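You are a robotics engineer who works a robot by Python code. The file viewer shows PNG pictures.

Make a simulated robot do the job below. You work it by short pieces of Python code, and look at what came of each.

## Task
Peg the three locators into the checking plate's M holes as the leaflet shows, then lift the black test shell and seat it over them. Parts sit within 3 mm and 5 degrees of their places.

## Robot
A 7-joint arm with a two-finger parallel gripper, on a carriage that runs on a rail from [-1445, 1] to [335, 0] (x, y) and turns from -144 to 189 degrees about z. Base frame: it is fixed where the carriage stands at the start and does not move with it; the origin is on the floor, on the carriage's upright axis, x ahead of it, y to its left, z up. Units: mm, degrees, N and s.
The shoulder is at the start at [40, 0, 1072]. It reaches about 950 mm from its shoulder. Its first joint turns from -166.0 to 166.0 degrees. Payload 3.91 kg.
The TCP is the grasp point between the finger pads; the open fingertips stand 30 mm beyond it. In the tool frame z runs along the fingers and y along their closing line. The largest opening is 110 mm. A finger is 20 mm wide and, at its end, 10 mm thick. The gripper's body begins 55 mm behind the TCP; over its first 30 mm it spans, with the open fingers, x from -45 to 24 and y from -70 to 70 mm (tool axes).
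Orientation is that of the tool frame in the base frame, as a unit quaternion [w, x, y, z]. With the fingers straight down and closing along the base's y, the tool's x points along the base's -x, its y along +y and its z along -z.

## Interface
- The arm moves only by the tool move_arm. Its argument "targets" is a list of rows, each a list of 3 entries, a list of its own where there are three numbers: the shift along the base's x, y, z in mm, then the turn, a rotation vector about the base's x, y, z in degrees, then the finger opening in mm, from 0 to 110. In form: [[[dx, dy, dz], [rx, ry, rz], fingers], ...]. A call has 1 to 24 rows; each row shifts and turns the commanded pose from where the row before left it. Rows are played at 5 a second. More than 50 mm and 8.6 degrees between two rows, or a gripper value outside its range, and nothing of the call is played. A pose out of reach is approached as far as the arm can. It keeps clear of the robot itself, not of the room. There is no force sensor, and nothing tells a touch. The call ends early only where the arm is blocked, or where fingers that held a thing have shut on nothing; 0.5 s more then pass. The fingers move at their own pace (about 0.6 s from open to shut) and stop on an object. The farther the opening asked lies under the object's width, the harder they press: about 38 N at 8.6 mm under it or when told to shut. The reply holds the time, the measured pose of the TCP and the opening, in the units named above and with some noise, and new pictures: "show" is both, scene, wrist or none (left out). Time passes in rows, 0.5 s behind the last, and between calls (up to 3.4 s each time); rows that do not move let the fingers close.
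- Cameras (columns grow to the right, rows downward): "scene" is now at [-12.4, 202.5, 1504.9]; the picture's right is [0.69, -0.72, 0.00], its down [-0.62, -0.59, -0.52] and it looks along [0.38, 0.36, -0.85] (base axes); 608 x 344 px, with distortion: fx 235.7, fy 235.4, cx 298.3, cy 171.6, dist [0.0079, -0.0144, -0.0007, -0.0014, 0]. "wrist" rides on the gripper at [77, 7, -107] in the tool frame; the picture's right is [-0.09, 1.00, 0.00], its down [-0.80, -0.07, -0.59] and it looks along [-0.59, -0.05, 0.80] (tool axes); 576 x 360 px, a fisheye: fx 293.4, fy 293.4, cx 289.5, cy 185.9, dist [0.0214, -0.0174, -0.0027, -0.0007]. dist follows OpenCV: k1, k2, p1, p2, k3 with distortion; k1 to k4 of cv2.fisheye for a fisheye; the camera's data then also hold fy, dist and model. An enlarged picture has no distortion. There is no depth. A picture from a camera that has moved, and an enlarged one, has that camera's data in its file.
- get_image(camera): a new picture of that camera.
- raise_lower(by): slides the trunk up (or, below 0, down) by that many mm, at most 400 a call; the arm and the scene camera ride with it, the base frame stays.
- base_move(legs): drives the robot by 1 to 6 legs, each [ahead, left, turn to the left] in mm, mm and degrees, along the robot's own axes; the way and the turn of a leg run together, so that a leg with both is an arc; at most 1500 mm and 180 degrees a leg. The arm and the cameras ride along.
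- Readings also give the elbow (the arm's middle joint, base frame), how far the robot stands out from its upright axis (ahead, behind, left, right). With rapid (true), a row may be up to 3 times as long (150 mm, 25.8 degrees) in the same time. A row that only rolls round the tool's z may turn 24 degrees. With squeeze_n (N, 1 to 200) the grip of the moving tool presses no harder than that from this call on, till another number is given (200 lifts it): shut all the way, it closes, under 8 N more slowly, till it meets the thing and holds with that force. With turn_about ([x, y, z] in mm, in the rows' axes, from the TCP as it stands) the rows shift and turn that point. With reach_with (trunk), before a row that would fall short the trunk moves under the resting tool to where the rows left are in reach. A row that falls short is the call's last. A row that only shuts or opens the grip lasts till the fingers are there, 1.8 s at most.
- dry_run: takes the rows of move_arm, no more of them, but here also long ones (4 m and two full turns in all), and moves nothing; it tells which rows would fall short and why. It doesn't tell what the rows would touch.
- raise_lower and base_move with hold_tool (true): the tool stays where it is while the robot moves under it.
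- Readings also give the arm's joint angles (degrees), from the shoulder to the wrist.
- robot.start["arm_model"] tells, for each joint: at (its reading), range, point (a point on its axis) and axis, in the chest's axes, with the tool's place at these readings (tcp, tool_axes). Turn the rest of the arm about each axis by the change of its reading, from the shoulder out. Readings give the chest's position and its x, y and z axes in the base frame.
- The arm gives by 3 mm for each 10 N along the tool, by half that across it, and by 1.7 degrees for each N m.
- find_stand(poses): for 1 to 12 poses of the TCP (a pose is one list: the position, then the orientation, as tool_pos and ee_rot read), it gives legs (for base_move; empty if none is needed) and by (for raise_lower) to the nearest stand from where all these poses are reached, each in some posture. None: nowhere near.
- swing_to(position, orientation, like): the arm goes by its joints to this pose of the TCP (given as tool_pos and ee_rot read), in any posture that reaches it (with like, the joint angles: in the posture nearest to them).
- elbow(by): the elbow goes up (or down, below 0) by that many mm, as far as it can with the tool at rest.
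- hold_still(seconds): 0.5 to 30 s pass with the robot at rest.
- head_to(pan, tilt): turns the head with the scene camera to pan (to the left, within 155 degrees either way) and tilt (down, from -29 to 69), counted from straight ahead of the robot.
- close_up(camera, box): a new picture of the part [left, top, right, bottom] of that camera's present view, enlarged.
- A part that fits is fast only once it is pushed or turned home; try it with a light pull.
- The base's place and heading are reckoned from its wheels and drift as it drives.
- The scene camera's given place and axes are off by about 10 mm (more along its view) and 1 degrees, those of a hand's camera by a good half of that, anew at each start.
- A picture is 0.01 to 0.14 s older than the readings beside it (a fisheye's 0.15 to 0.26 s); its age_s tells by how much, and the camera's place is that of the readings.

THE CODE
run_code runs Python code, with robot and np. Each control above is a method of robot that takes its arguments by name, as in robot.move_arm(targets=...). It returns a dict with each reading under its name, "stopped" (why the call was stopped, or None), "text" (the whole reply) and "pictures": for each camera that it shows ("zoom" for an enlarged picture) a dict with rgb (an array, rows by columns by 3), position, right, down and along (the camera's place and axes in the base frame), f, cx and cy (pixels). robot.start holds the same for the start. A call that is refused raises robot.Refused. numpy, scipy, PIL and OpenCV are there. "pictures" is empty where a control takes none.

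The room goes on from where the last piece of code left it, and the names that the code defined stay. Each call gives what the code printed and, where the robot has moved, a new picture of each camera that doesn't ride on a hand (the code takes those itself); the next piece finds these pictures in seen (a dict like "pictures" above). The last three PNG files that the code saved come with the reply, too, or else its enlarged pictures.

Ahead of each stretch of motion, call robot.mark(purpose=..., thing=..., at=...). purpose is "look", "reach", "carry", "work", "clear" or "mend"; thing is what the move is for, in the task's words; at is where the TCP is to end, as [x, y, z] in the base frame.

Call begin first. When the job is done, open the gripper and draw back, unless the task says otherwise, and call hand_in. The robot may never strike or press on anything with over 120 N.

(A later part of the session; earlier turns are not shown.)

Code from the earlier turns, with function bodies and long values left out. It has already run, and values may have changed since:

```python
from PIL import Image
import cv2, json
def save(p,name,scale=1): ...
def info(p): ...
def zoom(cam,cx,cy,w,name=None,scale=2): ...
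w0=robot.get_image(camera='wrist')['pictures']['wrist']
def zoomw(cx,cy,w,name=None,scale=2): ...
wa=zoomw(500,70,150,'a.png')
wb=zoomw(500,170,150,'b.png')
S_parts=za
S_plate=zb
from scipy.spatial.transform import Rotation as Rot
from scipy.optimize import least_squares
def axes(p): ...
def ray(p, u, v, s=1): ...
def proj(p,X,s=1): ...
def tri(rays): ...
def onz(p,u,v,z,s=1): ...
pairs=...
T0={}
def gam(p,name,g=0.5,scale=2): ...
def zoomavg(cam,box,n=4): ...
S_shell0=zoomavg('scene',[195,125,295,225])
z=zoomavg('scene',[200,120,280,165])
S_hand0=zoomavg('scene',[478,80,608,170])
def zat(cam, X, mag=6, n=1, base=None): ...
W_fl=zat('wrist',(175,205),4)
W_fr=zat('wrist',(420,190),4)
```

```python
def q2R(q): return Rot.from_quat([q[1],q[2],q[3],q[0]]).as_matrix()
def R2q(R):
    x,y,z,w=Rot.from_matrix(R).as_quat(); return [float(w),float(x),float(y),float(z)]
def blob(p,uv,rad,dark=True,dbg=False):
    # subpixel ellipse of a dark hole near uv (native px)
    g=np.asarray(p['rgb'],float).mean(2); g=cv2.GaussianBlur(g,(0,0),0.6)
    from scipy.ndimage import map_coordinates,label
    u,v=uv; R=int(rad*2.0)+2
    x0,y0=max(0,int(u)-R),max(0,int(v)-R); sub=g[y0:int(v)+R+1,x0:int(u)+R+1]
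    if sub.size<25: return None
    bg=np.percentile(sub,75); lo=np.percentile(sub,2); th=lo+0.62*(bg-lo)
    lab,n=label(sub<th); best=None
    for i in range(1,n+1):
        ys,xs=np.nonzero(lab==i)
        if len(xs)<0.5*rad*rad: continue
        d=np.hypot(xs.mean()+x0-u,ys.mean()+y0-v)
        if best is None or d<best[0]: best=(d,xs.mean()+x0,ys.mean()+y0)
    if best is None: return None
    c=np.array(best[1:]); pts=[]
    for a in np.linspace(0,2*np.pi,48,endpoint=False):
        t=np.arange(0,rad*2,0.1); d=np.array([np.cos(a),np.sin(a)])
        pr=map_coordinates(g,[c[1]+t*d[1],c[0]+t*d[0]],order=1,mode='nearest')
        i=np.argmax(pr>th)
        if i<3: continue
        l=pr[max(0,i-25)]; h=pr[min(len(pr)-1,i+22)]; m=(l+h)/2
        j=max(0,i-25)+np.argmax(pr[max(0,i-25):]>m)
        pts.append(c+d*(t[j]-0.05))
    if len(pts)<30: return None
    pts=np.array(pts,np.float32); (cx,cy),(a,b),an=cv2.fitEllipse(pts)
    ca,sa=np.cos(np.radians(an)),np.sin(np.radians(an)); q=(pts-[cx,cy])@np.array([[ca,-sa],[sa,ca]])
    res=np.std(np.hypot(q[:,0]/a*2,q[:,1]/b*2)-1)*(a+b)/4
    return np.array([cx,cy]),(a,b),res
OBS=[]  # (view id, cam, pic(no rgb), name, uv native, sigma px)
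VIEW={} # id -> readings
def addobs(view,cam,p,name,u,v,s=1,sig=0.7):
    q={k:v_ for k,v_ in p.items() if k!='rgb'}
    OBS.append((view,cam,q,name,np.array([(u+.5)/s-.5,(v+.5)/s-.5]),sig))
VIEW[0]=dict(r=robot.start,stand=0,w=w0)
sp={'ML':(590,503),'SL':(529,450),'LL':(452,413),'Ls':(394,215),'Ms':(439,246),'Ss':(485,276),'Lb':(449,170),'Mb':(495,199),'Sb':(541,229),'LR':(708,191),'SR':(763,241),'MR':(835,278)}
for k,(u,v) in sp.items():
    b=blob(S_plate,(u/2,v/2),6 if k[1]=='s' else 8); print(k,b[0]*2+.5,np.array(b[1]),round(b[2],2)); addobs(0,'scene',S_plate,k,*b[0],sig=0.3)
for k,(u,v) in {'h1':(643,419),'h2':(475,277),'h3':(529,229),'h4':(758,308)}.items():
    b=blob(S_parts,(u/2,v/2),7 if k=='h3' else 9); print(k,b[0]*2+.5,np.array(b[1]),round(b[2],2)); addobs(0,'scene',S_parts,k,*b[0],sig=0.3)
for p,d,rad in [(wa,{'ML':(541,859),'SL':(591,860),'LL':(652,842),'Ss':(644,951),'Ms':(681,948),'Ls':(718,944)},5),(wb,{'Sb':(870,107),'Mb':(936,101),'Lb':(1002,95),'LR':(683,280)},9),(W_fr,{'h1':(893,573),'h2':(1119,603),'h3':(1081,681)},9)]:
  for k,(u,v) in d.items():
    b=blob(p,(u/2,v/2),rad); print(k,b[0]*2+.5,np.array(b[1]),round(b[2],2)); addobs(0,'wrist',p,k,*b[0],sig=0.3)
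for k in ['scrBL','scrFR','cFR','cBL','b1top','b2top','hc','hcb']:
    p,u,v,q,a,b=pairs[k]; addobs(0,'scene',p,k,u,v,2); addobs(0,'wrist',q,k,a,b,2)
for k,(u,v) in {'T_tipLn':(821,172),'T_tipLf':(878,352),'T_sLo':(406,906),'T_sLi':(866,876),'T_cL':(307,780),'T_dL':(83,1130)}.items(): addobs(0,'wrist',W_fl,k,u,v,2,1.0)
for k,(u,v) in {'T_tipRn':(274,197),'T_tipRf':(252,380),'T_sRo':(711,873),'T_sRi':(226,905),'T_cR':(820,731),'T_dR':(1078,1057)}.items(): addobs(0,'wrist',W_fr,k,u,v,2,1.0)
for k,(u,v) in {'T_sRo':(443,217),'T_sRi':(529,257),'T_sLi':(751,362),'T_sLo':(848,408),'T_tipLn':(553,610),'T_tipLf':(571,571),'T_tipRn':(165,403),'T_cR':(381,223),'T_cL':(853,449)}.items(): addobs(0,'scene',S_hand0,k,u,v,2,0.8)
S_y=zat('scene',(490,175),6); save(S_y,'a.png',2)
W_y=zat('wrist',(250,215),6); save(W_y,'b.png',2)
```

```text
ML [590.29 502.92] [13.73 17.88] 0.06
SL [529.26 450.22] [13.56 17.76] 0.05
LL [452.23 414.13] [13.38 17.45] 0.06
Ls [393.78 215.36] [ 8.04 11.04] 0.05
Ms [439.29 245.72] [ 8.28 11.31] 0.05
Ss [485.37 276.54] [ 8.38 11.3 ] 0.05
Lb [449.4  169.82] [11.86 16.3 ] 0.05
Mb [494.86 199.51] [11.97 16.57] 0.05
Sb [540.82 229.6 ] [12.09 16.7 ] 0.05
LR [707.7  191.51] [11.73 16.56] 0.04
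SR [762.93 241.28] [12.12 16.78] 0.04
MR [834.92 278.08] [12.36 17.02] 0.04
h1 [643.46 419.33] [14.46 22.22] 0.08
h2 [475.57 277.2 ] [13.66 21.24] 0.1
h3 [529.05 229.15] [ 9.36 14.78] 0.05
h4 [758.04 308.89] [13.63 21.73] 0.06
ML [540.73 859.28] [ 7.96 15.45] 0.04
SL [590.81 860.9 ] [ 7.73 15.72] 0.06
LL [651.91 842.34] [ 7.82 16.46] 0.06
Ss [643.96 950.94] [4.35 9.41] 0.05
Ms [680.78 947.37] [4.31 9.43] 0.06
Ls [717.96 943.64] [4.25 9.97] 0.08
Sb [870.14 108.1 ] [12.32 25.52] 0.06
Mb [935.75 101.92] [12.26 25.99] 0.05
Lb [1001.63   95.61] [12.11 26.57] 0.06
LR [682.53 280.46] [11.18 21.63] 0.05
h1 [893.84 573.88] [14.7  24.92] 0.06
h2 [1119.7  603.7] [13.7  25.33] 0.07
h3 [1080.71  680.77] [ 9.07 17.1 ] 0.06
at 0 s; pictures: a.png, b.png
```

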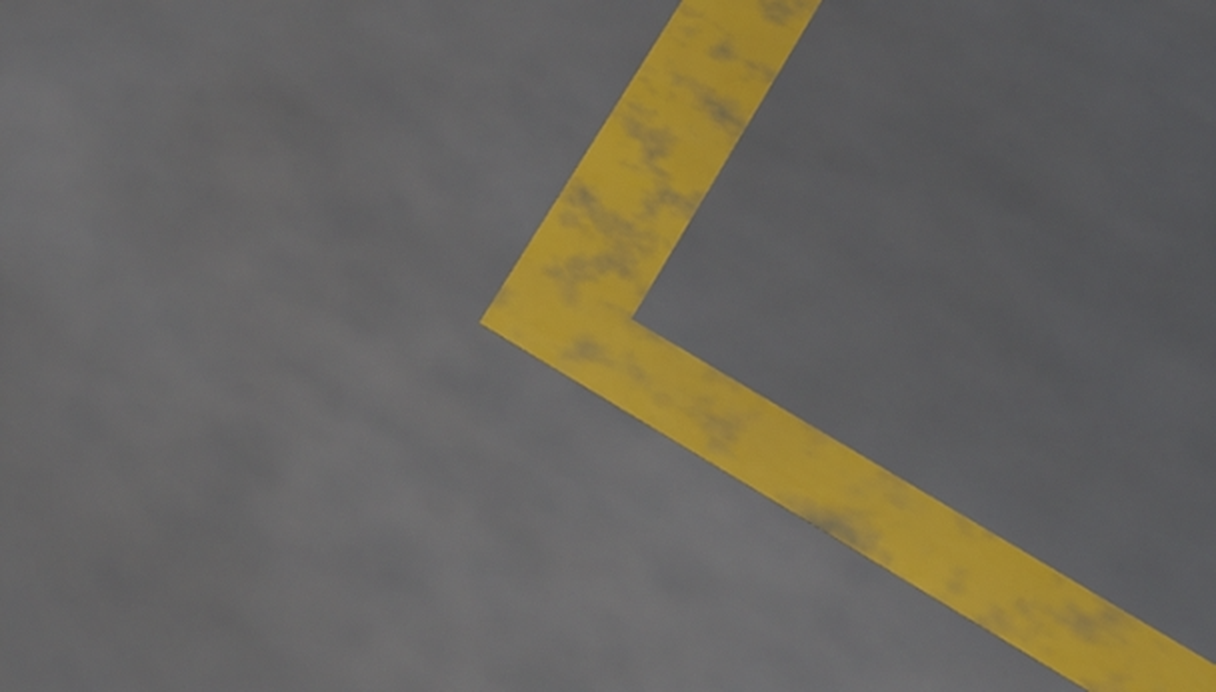

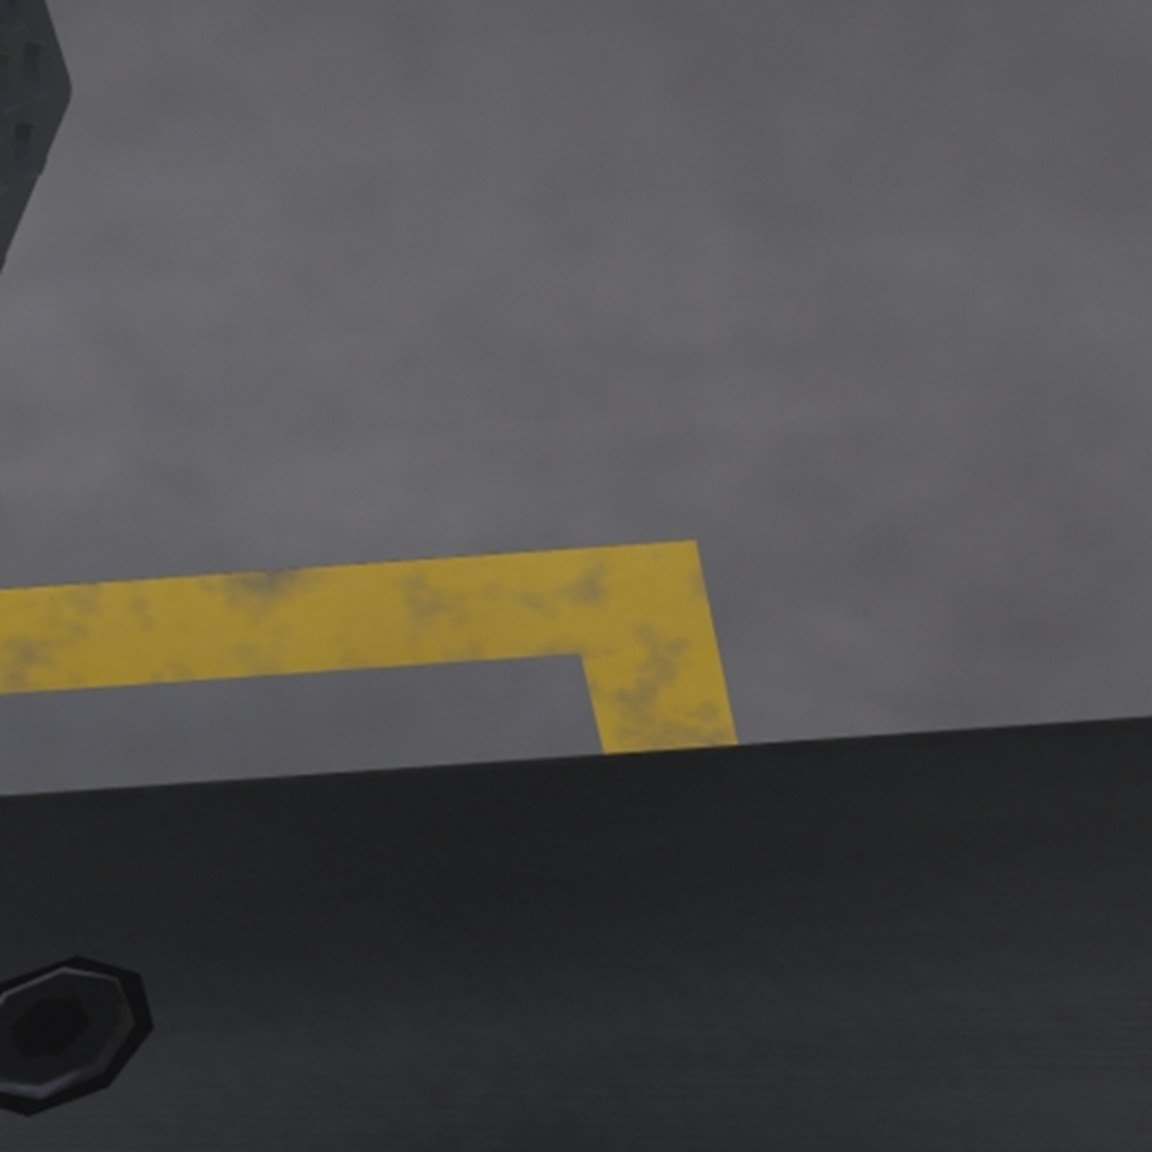

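```python
addobs(0,'scene',S_y,'y1',480,322,2,.5);addobs(0,'scene',S_y,'y2',632,318,2,.5)
addobs(0,'wrist',W_y,'y1',696,540.5,2,.5);addobs(0,'wrist',W_y,'y2',582,654,2,.5)
Rt0=q2R(robot.start['ee_rot']); M0R=Rt0.T@axes(w0); M0p=Rt0.T@(w0['position']-np.array(robot.start['tool_pos']))
print(np.round(M0R,4).tolist(),M0p)
def orth(R):
    U,_,Vt=np.linalg.svd(R); return U@Vt
M0R=orth(M0R)
def rv(v): return Rot.from_rotvec(np.radians(v)).as_matrix()
def toolpose(view):
    w=VIEW[view]['w']; R=orth(axes(w))@M0R.T; return np.array(w['position'])-R@M0p,R
PLATE=['ML','SL','LL','Ls','Ms','Ss','Lb','Mb','Sb','LR','SR','MR','cFR','cBL','cFL','cBR']
LEVEL=[PLATE,['h1','h2','h3','h4','hc'],['b1top','b2top'],['scrBL','scrFR','scrFL','scrBR']]
def tpoints(g):
    tw,tz,ty,sx,sz,so,si,cx,cy,cz,dz=g
    return {'T_tipLn':[tw,-ty,tz],'T_tipLf':[-tw,-ty,tz],'T_tipRn':[tw,ty,tz],'T_tipRf':[-tw,ty,tz],'T_sLo':[sx,-so,sz],'T_sLi':[sx,-si,sz],'T_sRo':[sx,so,sz],'T_sRi':[sx,si,sz],
     'T_cL':[cx,-cy,cz],'T_cR':[cx,cy,cz],'T_dL':[cx,-cy,dz],'T_dR':[cx,cy,dz]}
g0=np.array([9,30,55,24,-70,50,27,24,60,-60,-85.]); gs=np.array([3,1,0.4,3,20,20,20,2,20,10,20.])
CAL={'wrist':np.zeros(7),'scene':np.zeros(7)}; PTS={}; STAND={}; VC={}
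def applycal(p,d):
    q=dict(p); A=orth(axes(p)); q['position']=np.array(p['position'])+A@d[:3]; A=A@rv(d[3:6])
    q['right'],q['down'],q['along']=A.T; q['f']=p['f']*(1+d[6]/100)
    if 'fy' in p: q['fy']=p['fy']*(1+d[6]/100)
    return q
def cor(p,cam=None): return applycal(p,CAL[cam or p['cam']])
def BA(cur,verbose=True,tn=(0.3,0.08),fsig=0.3):
    global PTS,G
    names=sorted({o[3] for o in OBS if not o[3].startswith('T_')})
    views=sorted({o[0] for o in OBS}); stands=sorted({VIEW[v]['stand'] for v in views}-{cur})
    X0=[]
    for n in names:
        if n in PTS: X0.append(PTS[n]); continue
        rs=[ray(cor(o[2],o[1]),*o[4]) for o in OBS if o[3]==n]
        X0.append(tri(rs)[0] if len({(o[0],o[1]) for o in OBS if o[3]==n})>1 else rs[0][0]+rs[0][1]*(790-rs[0][0][2])/rs[0][1][2])
    nS,nV=len(stands),len(views)
    x0=np.r_[CAL['wrist'],CAL['scene'],globals().get('G',g0),np.zeros(3*nS),np.zeros(12*nV),np.ravel(X0)]
    TP={v:toolpose(v) for v in views}
    grp={}
    for o in OBS: grp.setdefault((o[0],o[1]),[]).append(o)
    pre={k:(orth(axes(os[0][2])),np.array(os[0][2]['position']),np.array([o[2]['f'] for o in os]),np.array([o[4]-[o[2]['cx'],o[2]['cy']] for o in os]),np.array([o[5] for o in os])) for k,os in grp.items()}
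    def unpack(x):
        c={'wrist':x[:7],'scene':x[7:14]}; g=x[14:25]; i=25
        st={s:x[i+3*j:i+3*j+3] for j,s in enumerate(stands)}; st[cur]=np.zeros(3); i+=3*nS
        vc={v:x[i+12*j:i+12*j+12] for j,v in enumerate(views)}; i+=12*nV
        return c,g,st,vc,dict(zip(names,x[i:].reshape(-1,3)))
    def res(x,detail=False):
        c,g,st,vc,P=unpack(x); tp=tpoints(g); out=[]; det={}
        for (v,cam),os in grp.items():
            A,pos,f,uv,sg=pre[(v,cam)]; s=st[VIEW[v]['stand']]; Rs=rv([0,0,s[2]]); o0=np.r_[VIEW[v]['r']['robot x, y, heading'][:2],0]
            tpos,tR=TP[v]; dR=rv(vc[v][3:6]); 
            if cam=='wrist': pos=tpos+vc[v][:3]+dR@(pos-tpos); A=dR@A
            else: pos=pos+vc[v][6:9]; A=rv(vc[v][9:12])@A
            pos=pos+A@c[cam][:3]; A=A@rv(c[cam][3:6])
            X=np.array([tpos+vc[v][:3]+dR@tR@tp[o[3]] if o[3].startswith('T_') else Rs.T@(P[o[3]]-o0-[s[0],s[1],0])+o0 for o in os])
            cc=(X-pos)@A; e=(cc[:,:2]/cc[:,2:]*(f*(1+c[cam][6]/100))[:,None]-uv)
            det[(v,cam)]={o[3]:np.round(ee,1).tolist() for o,ee in zip(os,e) if np.abs(ee).max()>2.5*o[5]},round(float(np.sqrt((e**2).mean())),2)
            out.append((e/sg[:,None]).ravel())
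        if detail: return det
        out+= [c['wrist']/[5,5,7,.6,.6,.6,fsig],c['scene']/[10,10,15,1,1,1,fsig],(g-g0)/gs]
        for s in stands: out.append(st[s]/[4,4,.4])
        for v in views: out.append(vc[v]/([tn[0]]*3+[tn[1]]*3+[.3]*3+[.03]*3))
        for L in LEVEL:
            z=np.array([P[n][2] for n in L if n in P])
            if len(z)>1: out.append((z-z.mean())/0.1)
        out.append(np.array([P[n][2]-0.5 for n in P if n[0]=='y'])/1.5)
        return np.concatenate(out)
    sol=least_squares(res,x0,loss='soft_l1',f_scale=2.5,x_scale='jac',max_nfev=30)
    c,G,st,vc,PTS=unpack(sol.x); CAL.update(c); STAND.update(st); VC.update(vc)
    sd=np.sqrt(np.diag(np.linalg.pinv(sol.jac.T@sol.jac))); sc,sg_,_,_,sP=unpack(sd)
    if verbose:
        print('cost',sol.cost); 
        for k in c: print(k,c[k],'+-',sc[k])
        print('G',G); print('stands',st)
        for v in views: print('view',v,vc[v])
        for n in names: print(n,PTS[n],sP[n])
        print(res(sol.x,True))
BA(0)
```

```text
[[-0.088, -0.8017, -0.5913], [0.9962, -0.0696, -0.054], [0.0021, -0.5938, 0.8047]] [  74.59    6.5  -107.25]
cost 1388.2334628455865
wrist [-2.64 -0.24 -4.99 -0.12  0.16  0.89 -0.14] +- [0.29 1.9  3.4  0.27 0.11 0.11 0.29]
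scene [-0.35  5.47 -6.24 -0.29  0.   -0.13 -0.17] +- [7.86 3.97 8.18 0.26 0.24 0.21 0.27]
G [  8.86  24.26  51.09  24.25 -64.5   40.07  22.18  21.59  49.81 -54.61 -71.59]
stands {0: array([0., 0., 0.])}
view 0 [ 1.51  2.6  -0.39  0.31 -0.32 -0.08 -1.66 -0.56 -0.42 -0.2   0.11  0.02]
LL [508.06 558.97 789.92] [2.85 8.82 7.6 ]
LR [661.15 560.83 789.89] [4.26 9.01 7.6 ]
Lb [601.76 640.24 789.88] [ 3.63 10.37  7.6 ]
Ls [568.42 639.61 789.88] [ 3.31 10.33  7.6 ]
ML [510.33 496.99 789.95] [2.77 7.74 7.59]
MR [659.17 499.48 789.83] [4.23 7.95 7.6 ]
Mb [601.56 617.33 789.9 ] [3.59 9.96 7.6 ]
Ms [568.32 616.74 789.89] [3.27 9.92 7.6 ]
SL [514.13 528.02 789.94] [2.82 8.28 7.59]
SR [655.81 530.58 789.83] [4.22 8.49 7.6 ]
Sb [601.35 594.46 789.91] [3.55 9.55 7.6 ]
Ss [568.17 593.94 789.9 ] [3.24 9.5  7.6 ]
b1top [782.54 441.65 840.2 ] [6.05 7.1  6.92]
b2top [828.75 617.13 840.21] [ 7.01 10.32  6.92]
cBL [441.34 697.67 789.89] [ 3.18 11.28  7.6 ]
cFR [727.61 390.53 789.9 ] [5.12 6.17 7.6 ]
h1 [864.31 451.75 784.12] [7.79 7.55 7.89]
h2 [885.25 530.89 784.13] [8.24 9.03 7.89]
h3 [919.27 531.12 784.1 ] [8.88 9.08 7.89]
h4 [938.52 452.94 784.08] [9.13 7.74 7.89]
hc [829.07 560.7  784.11] [7.27 9.48 7.89]
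hcb [827.31 559.43 762.61] [7.26 9.43 8.26]
scrBL [457.47 681.94 790.68] [ 3.09 11.06  7.63]
scrFR [711.52 407.   790.69] [5.   6.45 7.63]
y1 [1457.14 -159.84  116.54] [ 99.64  17.29 106.26]
y2 [1460.54 -216.15  186.66] [34.39 10.88 39.13]
{(0, 'scene'): ({'SR': [-0.0, -1.0], 'MR': [-0.0, -0.8], 'h1': [-0.5, 0.9], 'h2': [-0.9, 0.2], 'T_sRo': [11.8, 8.6], 'T_sRi': [6.9, 6.6], 'T_sLi': [-4.7, 0.8], 'T_sLo': [-11.0, -2.3], 'T_tipLn': [3.1, -5.6], 'T_tipLf': [3.6, -4.5], 'T_tipRn': [14.8, 1.2], 'T_cR': [8.5, 7.6], 'T_cL': [-10.3, -1.7], 'y1': [19.1, 1.5], 'y2': [36.9, -0.1]}, 6.24), (0, 'wrist'): ({'h1': [-0.0, 1.3], 'b1top': [-0.3, 2.1], 'T_sLo': [-1.1, 6.1], 'T_sLi': [-2.3, 4.2], 'T_cL': [2.2, 5.3], 'T_dL': [4.6, 6.0], 'T_tipRn': [-0.2, -5.6], 'T_tipRf': [-0.5, -4.6], 'T_sRo': [3.2, -3.6], 'T_sRi': [4.7, -1.8], 'T_cR': [0.6, -5.4], 'T_dR': [2.4, -4.9], 'y1': [12.9, -8.0], 'y2': [1.2, -2.0]}, 2.85)}
at 0 s; pictures: none, as the robot has not moved
```

```python
import inspect
_ls=least_squares
from scipy.optimize import least_squares as LS
def least_squares(f,x0,**k):
    s=LS(f,x0,method='lm',max_nfev=4000)
    return LS(f,s.x,**k)
PTS={};CAL={'wrist':np.zeros(7),'scene':np.zeros(7)};G=g0.copy()
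BA(0,tn=(0.7,0.1))
```

```text
cost 12.672623324293825
wrist [ -2.77  -1.88 -13.19   0.2    0.16   0.39   0.24] +- [0.16 0.76 1.31 0.16 0.07 0.04 0.24]
scene [-4.05  1.68 -4.66 -1.37  0.57  0.17 -0.15] +- [3.58 1.79 3.41 0.11 0.14 0.12 0.2 ]
G [  9.52  30.14  55.17  23.22 -63.04  45.39  24.92  22.91  54.27 -54.62 -73.13]
stands {0: array([0., 0., 0.])}
view 0 [ 0.02 -0.01 -0.05  0.08  0.01  0.   -0.    0.    0.   -0.    0.   -0.  ]
LL [491.46 538.76 804.72] [1.59 2.82 2.26]
LR [638.76 538.89 804.71] [1.74 2.84 2.26]
Lb [581.13 615.55 804.71] [1.71 3.26 2.26]
Ls [549.24 615.42 804.71] [1.68 3.24 2.26]
ML [493.91 479.05 804.72] [1.53 2.5  2.26]
MR [636.26 479.21 804.72] [1.74 2.51 2.26]
Mb [581.12 593.63 804.72] [1.68 3.13 2.26]
Ms [549.26 593.51 804.71] [1.66 3.12 2.26]
SL [497.45 508.91 804.72] [1.56 2.66 2.26]
SR [632.78 509.04 804.72] [1.75 2.67 2.26]
Sb [581.09 571.73 804.72] [1.66 3.01 2.26]
Ss [549.22 571.63 804.71] [1.63 3.   2.26]
b1top [752.63 421.78 856.87] [2.03 2.27 2.14]
b2top [795.19 588.07 856.88] [2.33 3.21 2.14]
cBL [426.33 672.64 804.72] [1.88 3.6  2.26]
cFR [703.85 374.62 804.72] [1.93 2.01 2.26]
h1 [829.21 429.88 803.92] [2.33 2.29 2.26]
h2 [848.26 504.65 803.93] [2.46 2.69 2.26]
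h3 [880.22 504.64 803.92] [2.63 2.71 2.26]
h4 [898.78 429.94 803.93] [2.78 2.36 2.26]
hc [794.68 533.55 803.93] [2.27 2.85 2.26]
hcb [794.84 533.59 781.14] [2.53 2.93 2.58]
scrBL [441.99 657.18 805.71] [1.84 3.55 2.33]
scrFR [688.18 390.61 805.71] [1.93 2.1  2.33]
y1 [1545.43 -199.97    0.63] [5.12 3.04 1.48]
y2 [1615.79 -269.5     0.59] [5.37 3.22 1.48]
{(0, 'scene'): ({}, 0.19), (0, 'wrist'): ({}, 0.33)}
at 0 s; pictures: none, as the robot has not moved
```

```python
S_or=zat('scene',(418,101),12,4); gam(S_or,'a.png',0.8)
S_b1=zat('scene',(388,104),12,4); gam(S_b1,'b.png',0.8)
s0=cor(robot.start['pictures']['scene'],'scene')
for n,(u,v) in {'tabBL':(113,168),'tabFL':(232,318),'tabFR':(442,91),'leafFL':(275,119),'leafFR':(341,71),'leafBL':(245,96)}.items(): print(n,onz(s0,u,v,781))
for n,(u,v) in {'wall':(160,125),'wall2':(5,240),'wall3':(350,14)}.items(): print(n,onz(s0,u,v,60))
save(robot.start['pictures']['scene'],'c.png',2)
```

```text
tabBL [-151.93  976.78  781.  ]
tabFL [-150.26  309.03  781.  ]
tabFR [1040.06  304.69  781.  ]
leafFL [407.97 726.59 781.  ]
leafFR [833.98 717.66 781.  ]
leafBL [410.33 916.98 781.  ]
wall [ 155.56 1860.76   60.  ]
wall2 [-997.98 1743.47   60.  ]
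wall3 [2559.   1782.14   60.  ]
at 0 s; pictures: a.png, b.png, c.png
```

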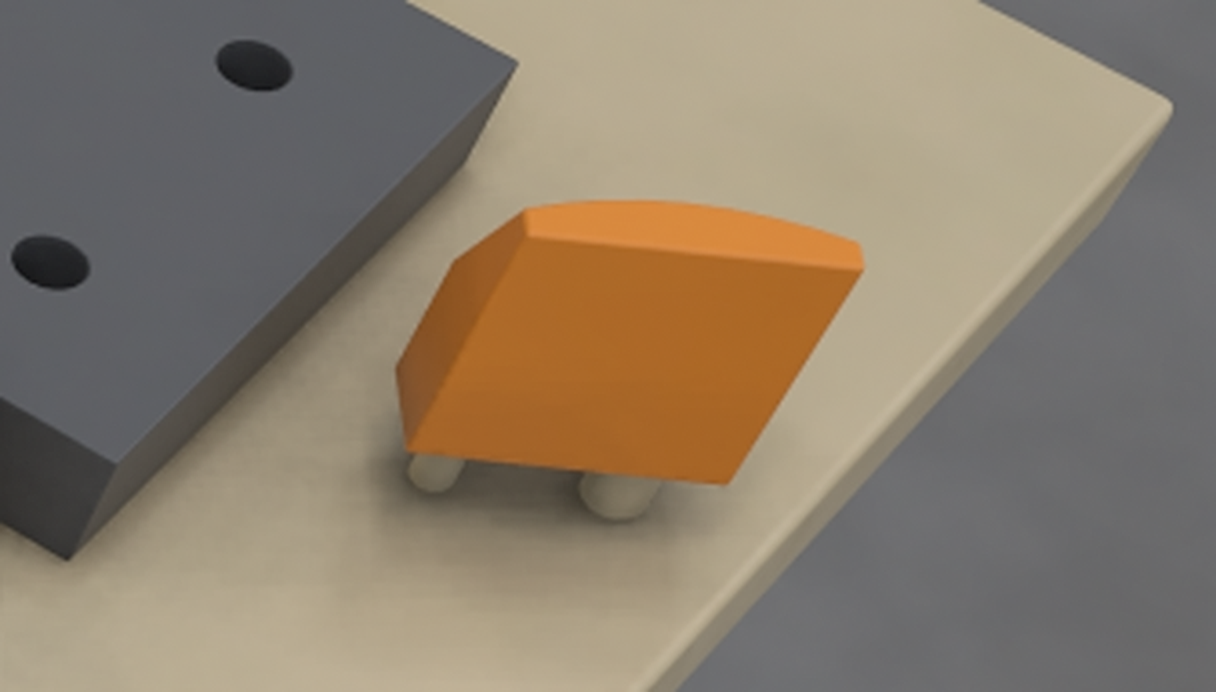

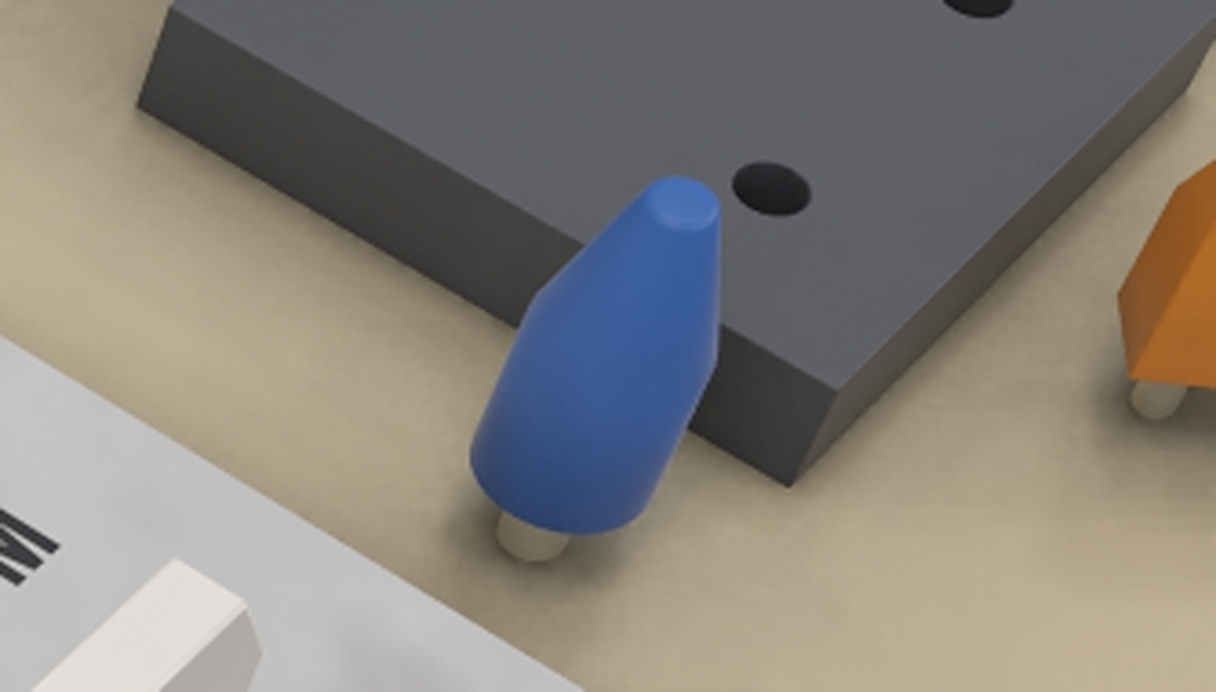

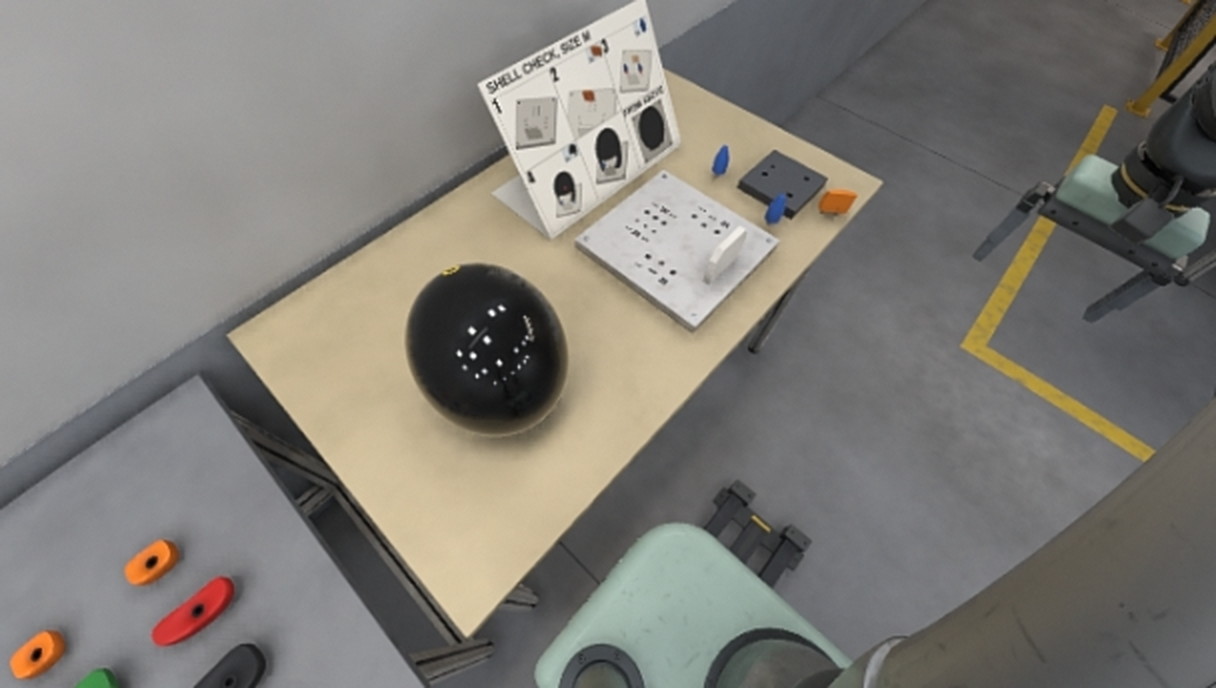

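```python
print('wall',onz(s0,815,97,0,2),onz(s0,920,8,0,2))
po=cor(S_or)
def omodel(q):
    x,y,yaw,z0,W,Hh,D,Hk,Dt=q; R=rv([0,0,yaw])
    L=np.array([[-W/2,0,Hh],[W/2,0,Hh],[-W/2,0,0],[W/2,0,0],[-W/2,D,0],[-W/2,D,Hk],[-W/2,Dt,Hh],[W/2,Dt,Hh]])
    return L@R.T+[x,y,z0]
uvo=np.array([(528,237),(864,269),(408,451),(729,485),(396,371),(454,262),(526,210),(861,244)])
for z0 in [795,797,799]:
    s=LS(lambda q:np.r_[(proj(po,omodel(q),2)-uvo).ravel(),(q[3]-z0)*50],[850,350,-50,797,56,50,20,30,8]); print(s.x,np.abs(s.fun).max())
    R=rv([0,0,s.x[2]])
    for uv in [(432,474),(615,494)]: X=onz(po,*uv,782,2); print('  peg',X,R.T@(X-[s.x[0],s.x[1],0]))
pb=cor(S_b1)
print(onz(pb,684,204,856.9,2),onz(pb,531,536,782,2))
def overlay(p,name,curves,s=2,g=0.8,pts=[]):
    a=((np.asarray(p['rgb'])/255.)**g*255).astype(np.uint8); a=cv2.resize(a,None,fx=s,fy=s,interpolation=cv2.INTER_CUBIC)
    for c in curves:
        uv=proj(p,c,s); cv2.polylines(a,[np.round(uv*16).astype(np.int32)],False,(255,0,0),1,cv2.LINE_AA,4)
    for X in pts:
        for uv in proj(p,X,s): cv2.circle(a,tuple(int(v) for v in np.round(uv*16)),32,(0,255,0),-1,cv2.LINE_AA,4)
    Image.fromarray(a).save(name)
def circ(c,r,R=np.eye(3),n=49):
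    t=np.linspace(0,2*np.pi,n); return np.array(c)+np.c_[r*np.cos(t),r*np.sin(t),0*t]@R.T
b=PTS['b1top']
overlay(pb,'a.png',[circ([b[0],b[1],z],r) for z,r in [(856.9,6),(829,15),(797,15),(781,6)]])
```

```text
wall [2537.96  989.32    0.  ] [3881.82  990.52    0.  ]
[858.45 339.11 -54.6  795.    55.21  48.84  20.25  24.68   6.1 ] 1.3855686084507397
  peg [856.34 358.55 782.  ] [-17.07   9.54 782.  ]
  peg [874.54 332.34 782.  ] [ 14.84   9.2  782.  ]
[855.99 338.73 -54.6  797.    55.06  48.71  20.2   24.61   6.09] 1.3855693952464208
  peg [856.34 358.55 782.  ] [-15.96  11.76 782.  ]
  peg [874.54 332.34 782.  ] [ 15.95  11.42 782.  ]
[853.53 338.35 -54.6  799.    54.9   48.57  20.14  24.55   6.07] 1.3855691073677008
  peg [856.34 358.55 782.  ] [-14.85  13.99 782.  ]
  peg [874.54 332.34 782.  ] [ 17.06  13.65 782.  ]
[752.64 421.2  856.9 ] [751.9  421.47 782.  ]
at 0 s; pictures: a.png
```

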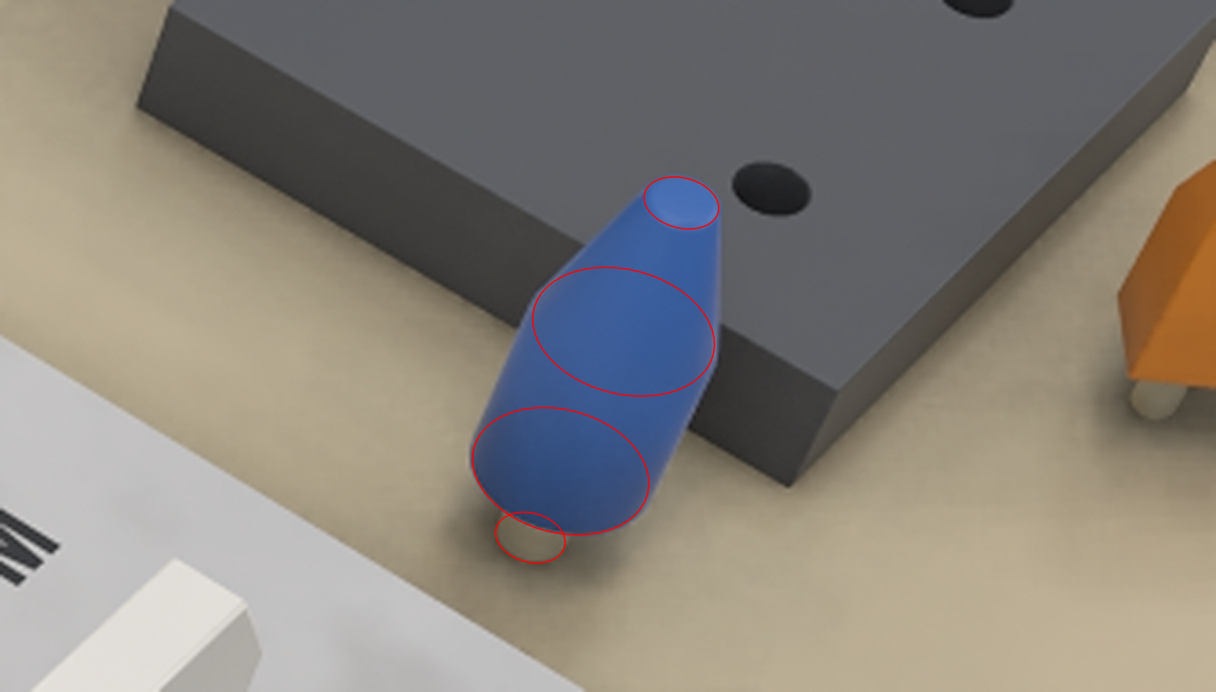

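```python
AM=robot.start['arm_model']; AQ=np.array(AM['at']); AP=np.array(AM['point']); AX=np.array(AM['axis']); AX/=np.linalg.norm(AX,axis=1)[:,None]; RNG=np.array(AM['range'])
def fk(q,chest=np.zeros(3),head=0,all=False):
    R=rv([0,0,head]); t=np.array(chest,float); pts=[]
    for i in range(7):
        pts.append(R@AP[i]+t)
        Ri=rv(AX[i]*(q[i]-AQ[i])); t=t+R@(AP[i]-Ri@AP[i]); R=R@Ri
    p=R@np.array(AM['tcp'])+t; RR=R@orth(np.array(AM['tool_axes']).T)
    return (p,RR,np.array(pts)) if all else (p,RR)
print(fk(np.zeros(7),all=True))
RD=np.diag([-1.,1,-1])
def Rtool(yaw,lean=0): # yaw about z from start pose; lean: fingers point forward (away from camera side)
    return rv([0,0,yaw])@rv([0,-lean,0])@RD
def pose(p,R): return [float(v) for v in p]+R2q(R)
ps=[pose([865,345,832],Rtool(35.4)),pose([565,593,840],Rtool(90)),pose([752,421,832],Rtool(60)),pose([636,479,840],Rtool(90)),pose([494,479,840],Rtool(90))]
print(robot.find_stand(poses=ps)['text'])
print(robot.find_stand(poses=ps+[pose([795,588,832],Rtool(60))])['text'])
print(robot.find_stand(poses=ps+[pose([795,588,832],Rtool(60,15))])['text'])
pp=cor(S_plate,'scene')
print(onz(pp,788,570,804.7,2),onz(pp,756,549,804.7,2),onz(pp,950,415,804.7,2))
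for n,(a,b) in {'w1':((838,359),(540,961)),'w2':((870,379),(511,963)),'w3':((826,455),(494,923)),'w4':((793,434),(519,921))}.items(): print(n,tri([ray(pp,*a,2),ray(cor(wa,'wrist'),*b,2)]))
```

```text
(array([ 39.9 ,   0.  , 944.97]), array([[ 1.,  0.,  0.],
       [-0.,  1.,  0.],
       [-0., -0.,  1.]]), array([[  40.  ,    0.  , -160.  ],
       [  40.  ,    0.  ,    0.  ],
       [  39.96,   -0.03,  113.96],
       [  77.75,    0.04,  379.98],
       [  39.89,    0.05,  495.24],
       [  39.9 ,    0.02,  739.97],
       [  39.87,    0.02,  809.97]]))
legs: [[339.1, -0.3, 0.0]]
by: 0.0
legs: [[339.1, -0.3, 0.0], [0.0, 0.0, 60.0]]
by: 0.0
legs: [[339.1, -0.3, 0.0]]
by: 0.0
[517.55 412.7  804.7 ] [517.26 425.89 804.7 ] [611.65 411.9  804.7 ]
w1 (array([531.4 , 425.54, 888.21]), [0.11, 0.11])
w2 (array([531.75, 413.2 , 887.04]), [0.94, 0.94])
w3 (array([515.12, 412.36, 866.75]), [0.23, 0.23])
w4 (array([515.38, 425.34, 866.28]), [0.08, 0.08])
at 0 s; pictures: scene
```

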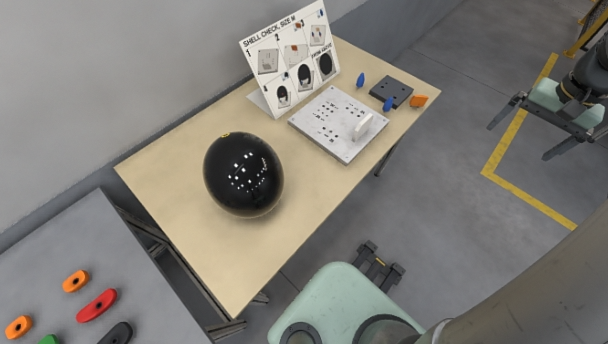

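```python
robot.mark(purpose='reach',thing='orange locator',at=[865,345,832])
r=robot.base_move(legs=[[332,0,0],[0,0,35]]); print(r['text']); LAST=r
w1=robot.get_image(camera='wrist')['pictures']['wrist']; save(w1,'a.png',2); print(info(w1))
s1=robot.get_image(camera='scene')['pictures']['scene']; save(s1,'b.png',2); print(info(s1))
VIEW[1]=dict(r=r,stand=1,w=w1,s=s1)
```

```text
clock: 3.9
tool_pos: [739.0, 365.2, 1130.1]
ee_rot: [0.001, -0.301, 0.953, 0.001]
gripper_width: 110.0
joint angles: [-23.8, 19.1, -20.8, 91.6, 7.0, 70.5, 1.7]
elbow: [456.9, 148.7, 1419.9]
trunk travel left (down, up): [-517.0, 73.0]
robot x, y, heading: [334.1, -2.2, 34.9]
stands out: [587.0, 1696.0, 1237.0, 218.0]
chest position: [333.5, 0.9, 1071.2]
chest axes: [[0.8195, 0.5731, 0.0], [-0.5731, 0.8195, 0.0001], [0.0001, 0.0, 1.0]]
head pan, tilt: [43.7, 58.6]
{'position': array([ 672.1,  324.8, 1237.1]), 'right': array([-0.5 ,  0.87, -0.  ]), 'down': array([0.7, 0.4, 0.6]), 'along': array([ 0.52,  0.3 , -0.8 ]), 'f': 293.4, 'cx': 289.5, 'cy': 185.9, 'fy': 293.4, 'dist': array([ 0.02, -0.02, -0.  , -0.  ]), 'model': 'fisheye', 'age_s': 0.247, 'rgb': (360, 576, 3)}
{'position': array([ 207.1,  158.9, 1504.9]), 'right': array([ 0.98, -0.2 , -0.  ]), 'down': array([-0.17, -0.84, -0.52]), 'along': array([ 0.1 ,  0.51, -0.85]), 'f': 235.7, 'cx': 298.3, 'cy': 171.6, 'fy': 235.4, 'dist': array([ 0.01, -0.01, -0.  , -0.  ,  0.  ]), 'model': 'radial', 'age_s': 0.096, 'rgb': (344, 608, 3)}
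at 4 s; pictures: scene, a.png, b.png
```

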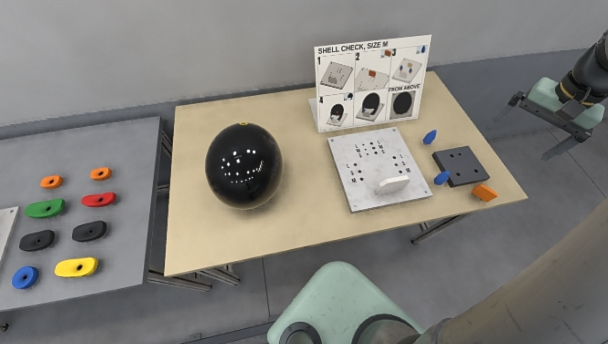

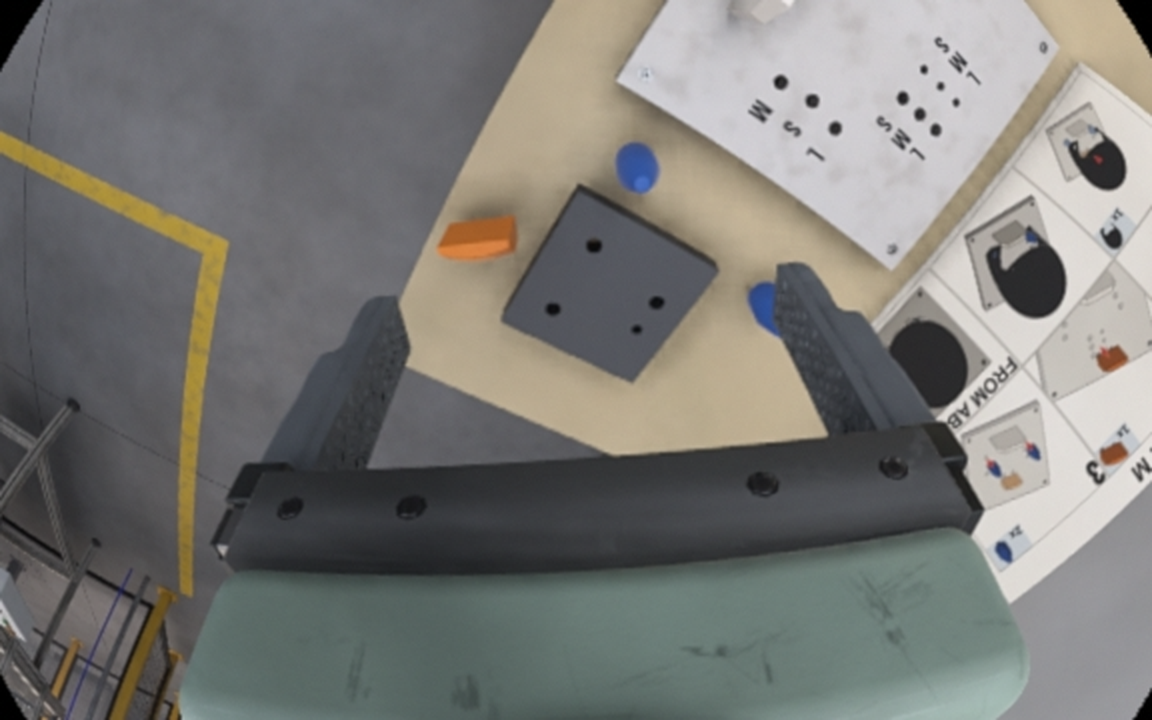

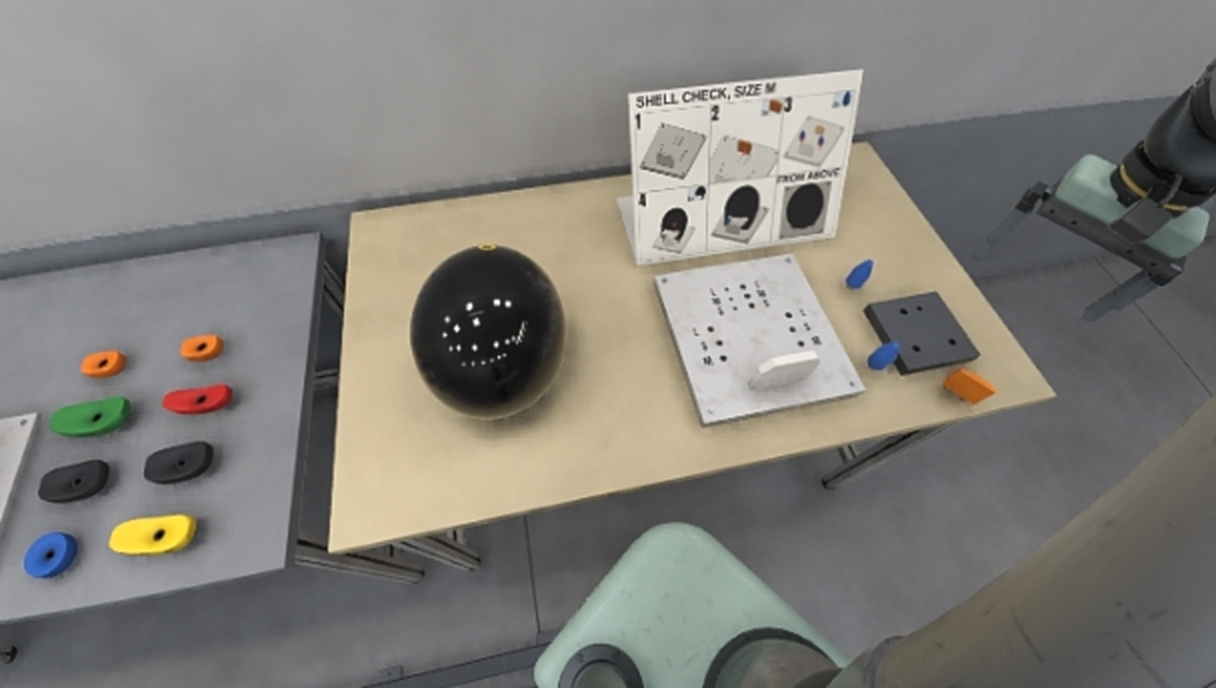

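```python
HR={k:(4.2 if k in('Ls','Ms','Ss','h3') else 6.2) for k in ['ML','SL','LL','Ls','Ms','Ss','Lb','Mb','Sb','LR','SR','MR','h1','h2','h3','h4']}
def autoholes(view,cam,names=None,mag=6,verbose=True):
    base=VIEW[view]['w' if cam=='wrist' else 's']; H,W=np.asarray(base['rgb']).shape[:2]; got=[]
    for k in names or HR:
        X=PTS[k]; pc=cor(base,cam)
        if (X-pc['position'])@pc['along']<20: continue
        u,v=proj(pc,X)[0]
        if not(8<u<W-8 and 8<v<H-8): continue
        z=zat(cam,(u,v),mag); zc=cor(z); c=proj(zc,circ(X,HR[k])); (ex,ey),(ea,eb),_=cv2.fitEllipse(c.astype(np.float32))
        try: b=blob(z,(ex,ey),max(ea,eb)/2)
        except Exception as e: b=None
        if b is None: continue
        rat=np.array(sorted(b[1]))/sorted([ea,eb])
        if b[2]<0.12+0.006*max(ea,eb) and np.all(np.abs(rat-1)<0.1):
            uv=b[0]-([ex,ey]-proj(zc,X)[0]); addobs(view,cam,z,k,*uv,sig=0.3); got.append((k,np.round(b[0]-[ex,ey],1).tolist(),round(float(rat[1]*HR[k]*2),1)))
    if verbose: print(cam,got)
autoholes(1,'wrist'); autoholes(1,'scene')
BA(1,tn=(0.5,0.08))
L5=zat('wrist',(510,128),6,4); gam(L5,'a.png',0.6)
L4=zat('wrist',(545,73),8,4); gam(L4,'b.png',0.6)
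L6=zat('wrist',(465,177),6,4); gam(L6,'c.png',0.6)
```

```text
wrist [('Ls', [-2.2, 3.6], 8.2), ('Ms', [-2.1, 3.8], 8.2), ('Ss', [-2.2, 4.1], 8.3), ('Lb', [-2.5, 3.6], 12.2), ('Mb', [-2.3, 3.8], 12.2), ('Sb', [-2.5, 3.6], 12.2), ('LR', [-2.9, 3.8], 12.2), ('SR', [-2.5, 3.5], 12.2), ('MR', [-2.4, 3.9], 12.3), ('h1', [-3.9, -0.3], 13.6), ('h2', [-4.2, 0.3], 13.6)]
scene [('ML', [1.4, -3.9], 12.2), ('SL', [1.1, -3.9], 12.2), ('LL', [1.4, -3.5], 12.2), ('Ls', [1.1, -3.0], 8.3), ('Ms', [1.0, -3.0], 8.2), ('Ss', [1.2, -3.1], 8.2), ('Lb', [1.1, -2.8], 12.2), ('Mb', [0.9, -2.8], 12.2), ('Sb', [0.9, -3.3], 12.2), ('LR', [0.8, -3.2], 12.2), ('SR', [0.8, -3.3], 12.2), ('MR', [0.5, -3.3], 12.2), ('h1', [-0.1, -2.7], 13.5), ('h2', [-0.2, -2.6], 13.5), ('h4', [-0.3, -2.8], 13.5)]
cost 19.875225884562557
wrist [ -2.72  -1.87 -13.4    0.19   0.14   0.39   0.1 ] +- [0.14 0.69 1.24 0.11 0.06 0.04 0.18]
scene [-6.19  1.25 -6.19 -1.44  0.65  0.26 -0.16] +- [3.01 1.3  2.97 0.07 0.11 0.08 0.16]
G [  9.55  30.18  55.33  23.18 -63.12  45.55  25.    22.87  54.46 -54.68 -73.24]
stands {0: array([ 0.49,  1.47, -0.1 ]), 1: array([0., 0., 0.])}
view 0 [-0.31 -0.35  0.09  0.05  0.07 -0.05  0.11  0.13 -0.05  0.01 -0.    0.02]
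view 1 [ 0.06  0.49 -0.13  0.01 -0.08  0.06 -0.02 -0.18  0.05 -0.01 -0.   -0.02]
LL [492.6  539.98 804.09] [1.54 1.19 1.95]
LR [640.14 539.6  804.08] [1.07 1.18 1.95]
Lb [582.55 616.53 804.08] [1.25 1.52 1.95]
Ls [550.6  616.54 804.08] [1.36 1.52 1.95]
ML [494.94 480.2  804.1 ] [1.52 0.97 1.95]
MR [637.49 479.83 804.07] [1.05 0.94 1.95]
Mb [582.48 594.62 804.08] [1.24 1.42 1.95]
Ms [550.56 594.61 804.07] [1.35 1.42 1.95]
SL [498.5  510.17 804.09] [1.52 1.08 1.95]
SR [634.07 509.68 804.08] [1.07 1.06 1.95]
Sb [582.4  572.67 804.08] [1.23 1.32 1.95]
Ss [550.51 572.68 804.08] [1.34 1.32 1.95]
b1top [753.84 421.87 856.41] [1.17 0.93 1.86]
b2top [796.87 588.24 856.41] [1.28 1.55 1.86]
cBL [427.71 674.31 804.08] [1.89 1.83 1.95]
cFR [704.86 374.78 804.09] [1.12 0.86 1.95]
h1 [830.18 429.45 803.62] [1.13 0.84 1.96]
h2 [849.47 504.37 803.6 ] [1.22 1.09 1.96]
h3 [881.5  504.22 803.59] [1.34 1.11 1.96]
h4 [899.95 429.41 803.6 ] [1.42 0.92 1.96]
hc [795.95 533.47 803.61] [1.19 1.24 1.96]
hcb [796.2  533.58 780.66] [1.58 1.42 2.3 ]
scrBL [443.34 658.78 805.07] [1.83 1.84 2.03]
scrFR [689.21 390.87 805.08] [1.21 0.92 2.03]
y1 [1543.52 -204.02    0.68] [3.63 2.65 1.48]
y2 [1613.75 -273.86    0.6 ] [3.81 2.82 1.48]
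{(0, 'scene'): ({}, 0.2), (0, 'wrist'): ({}, 0.33), (1, 'wrist'): ({}, 0.06), (1, 'scene'): ({}, 0.1)}
at 4 s; pictures: a.png, b.png, c.png
```

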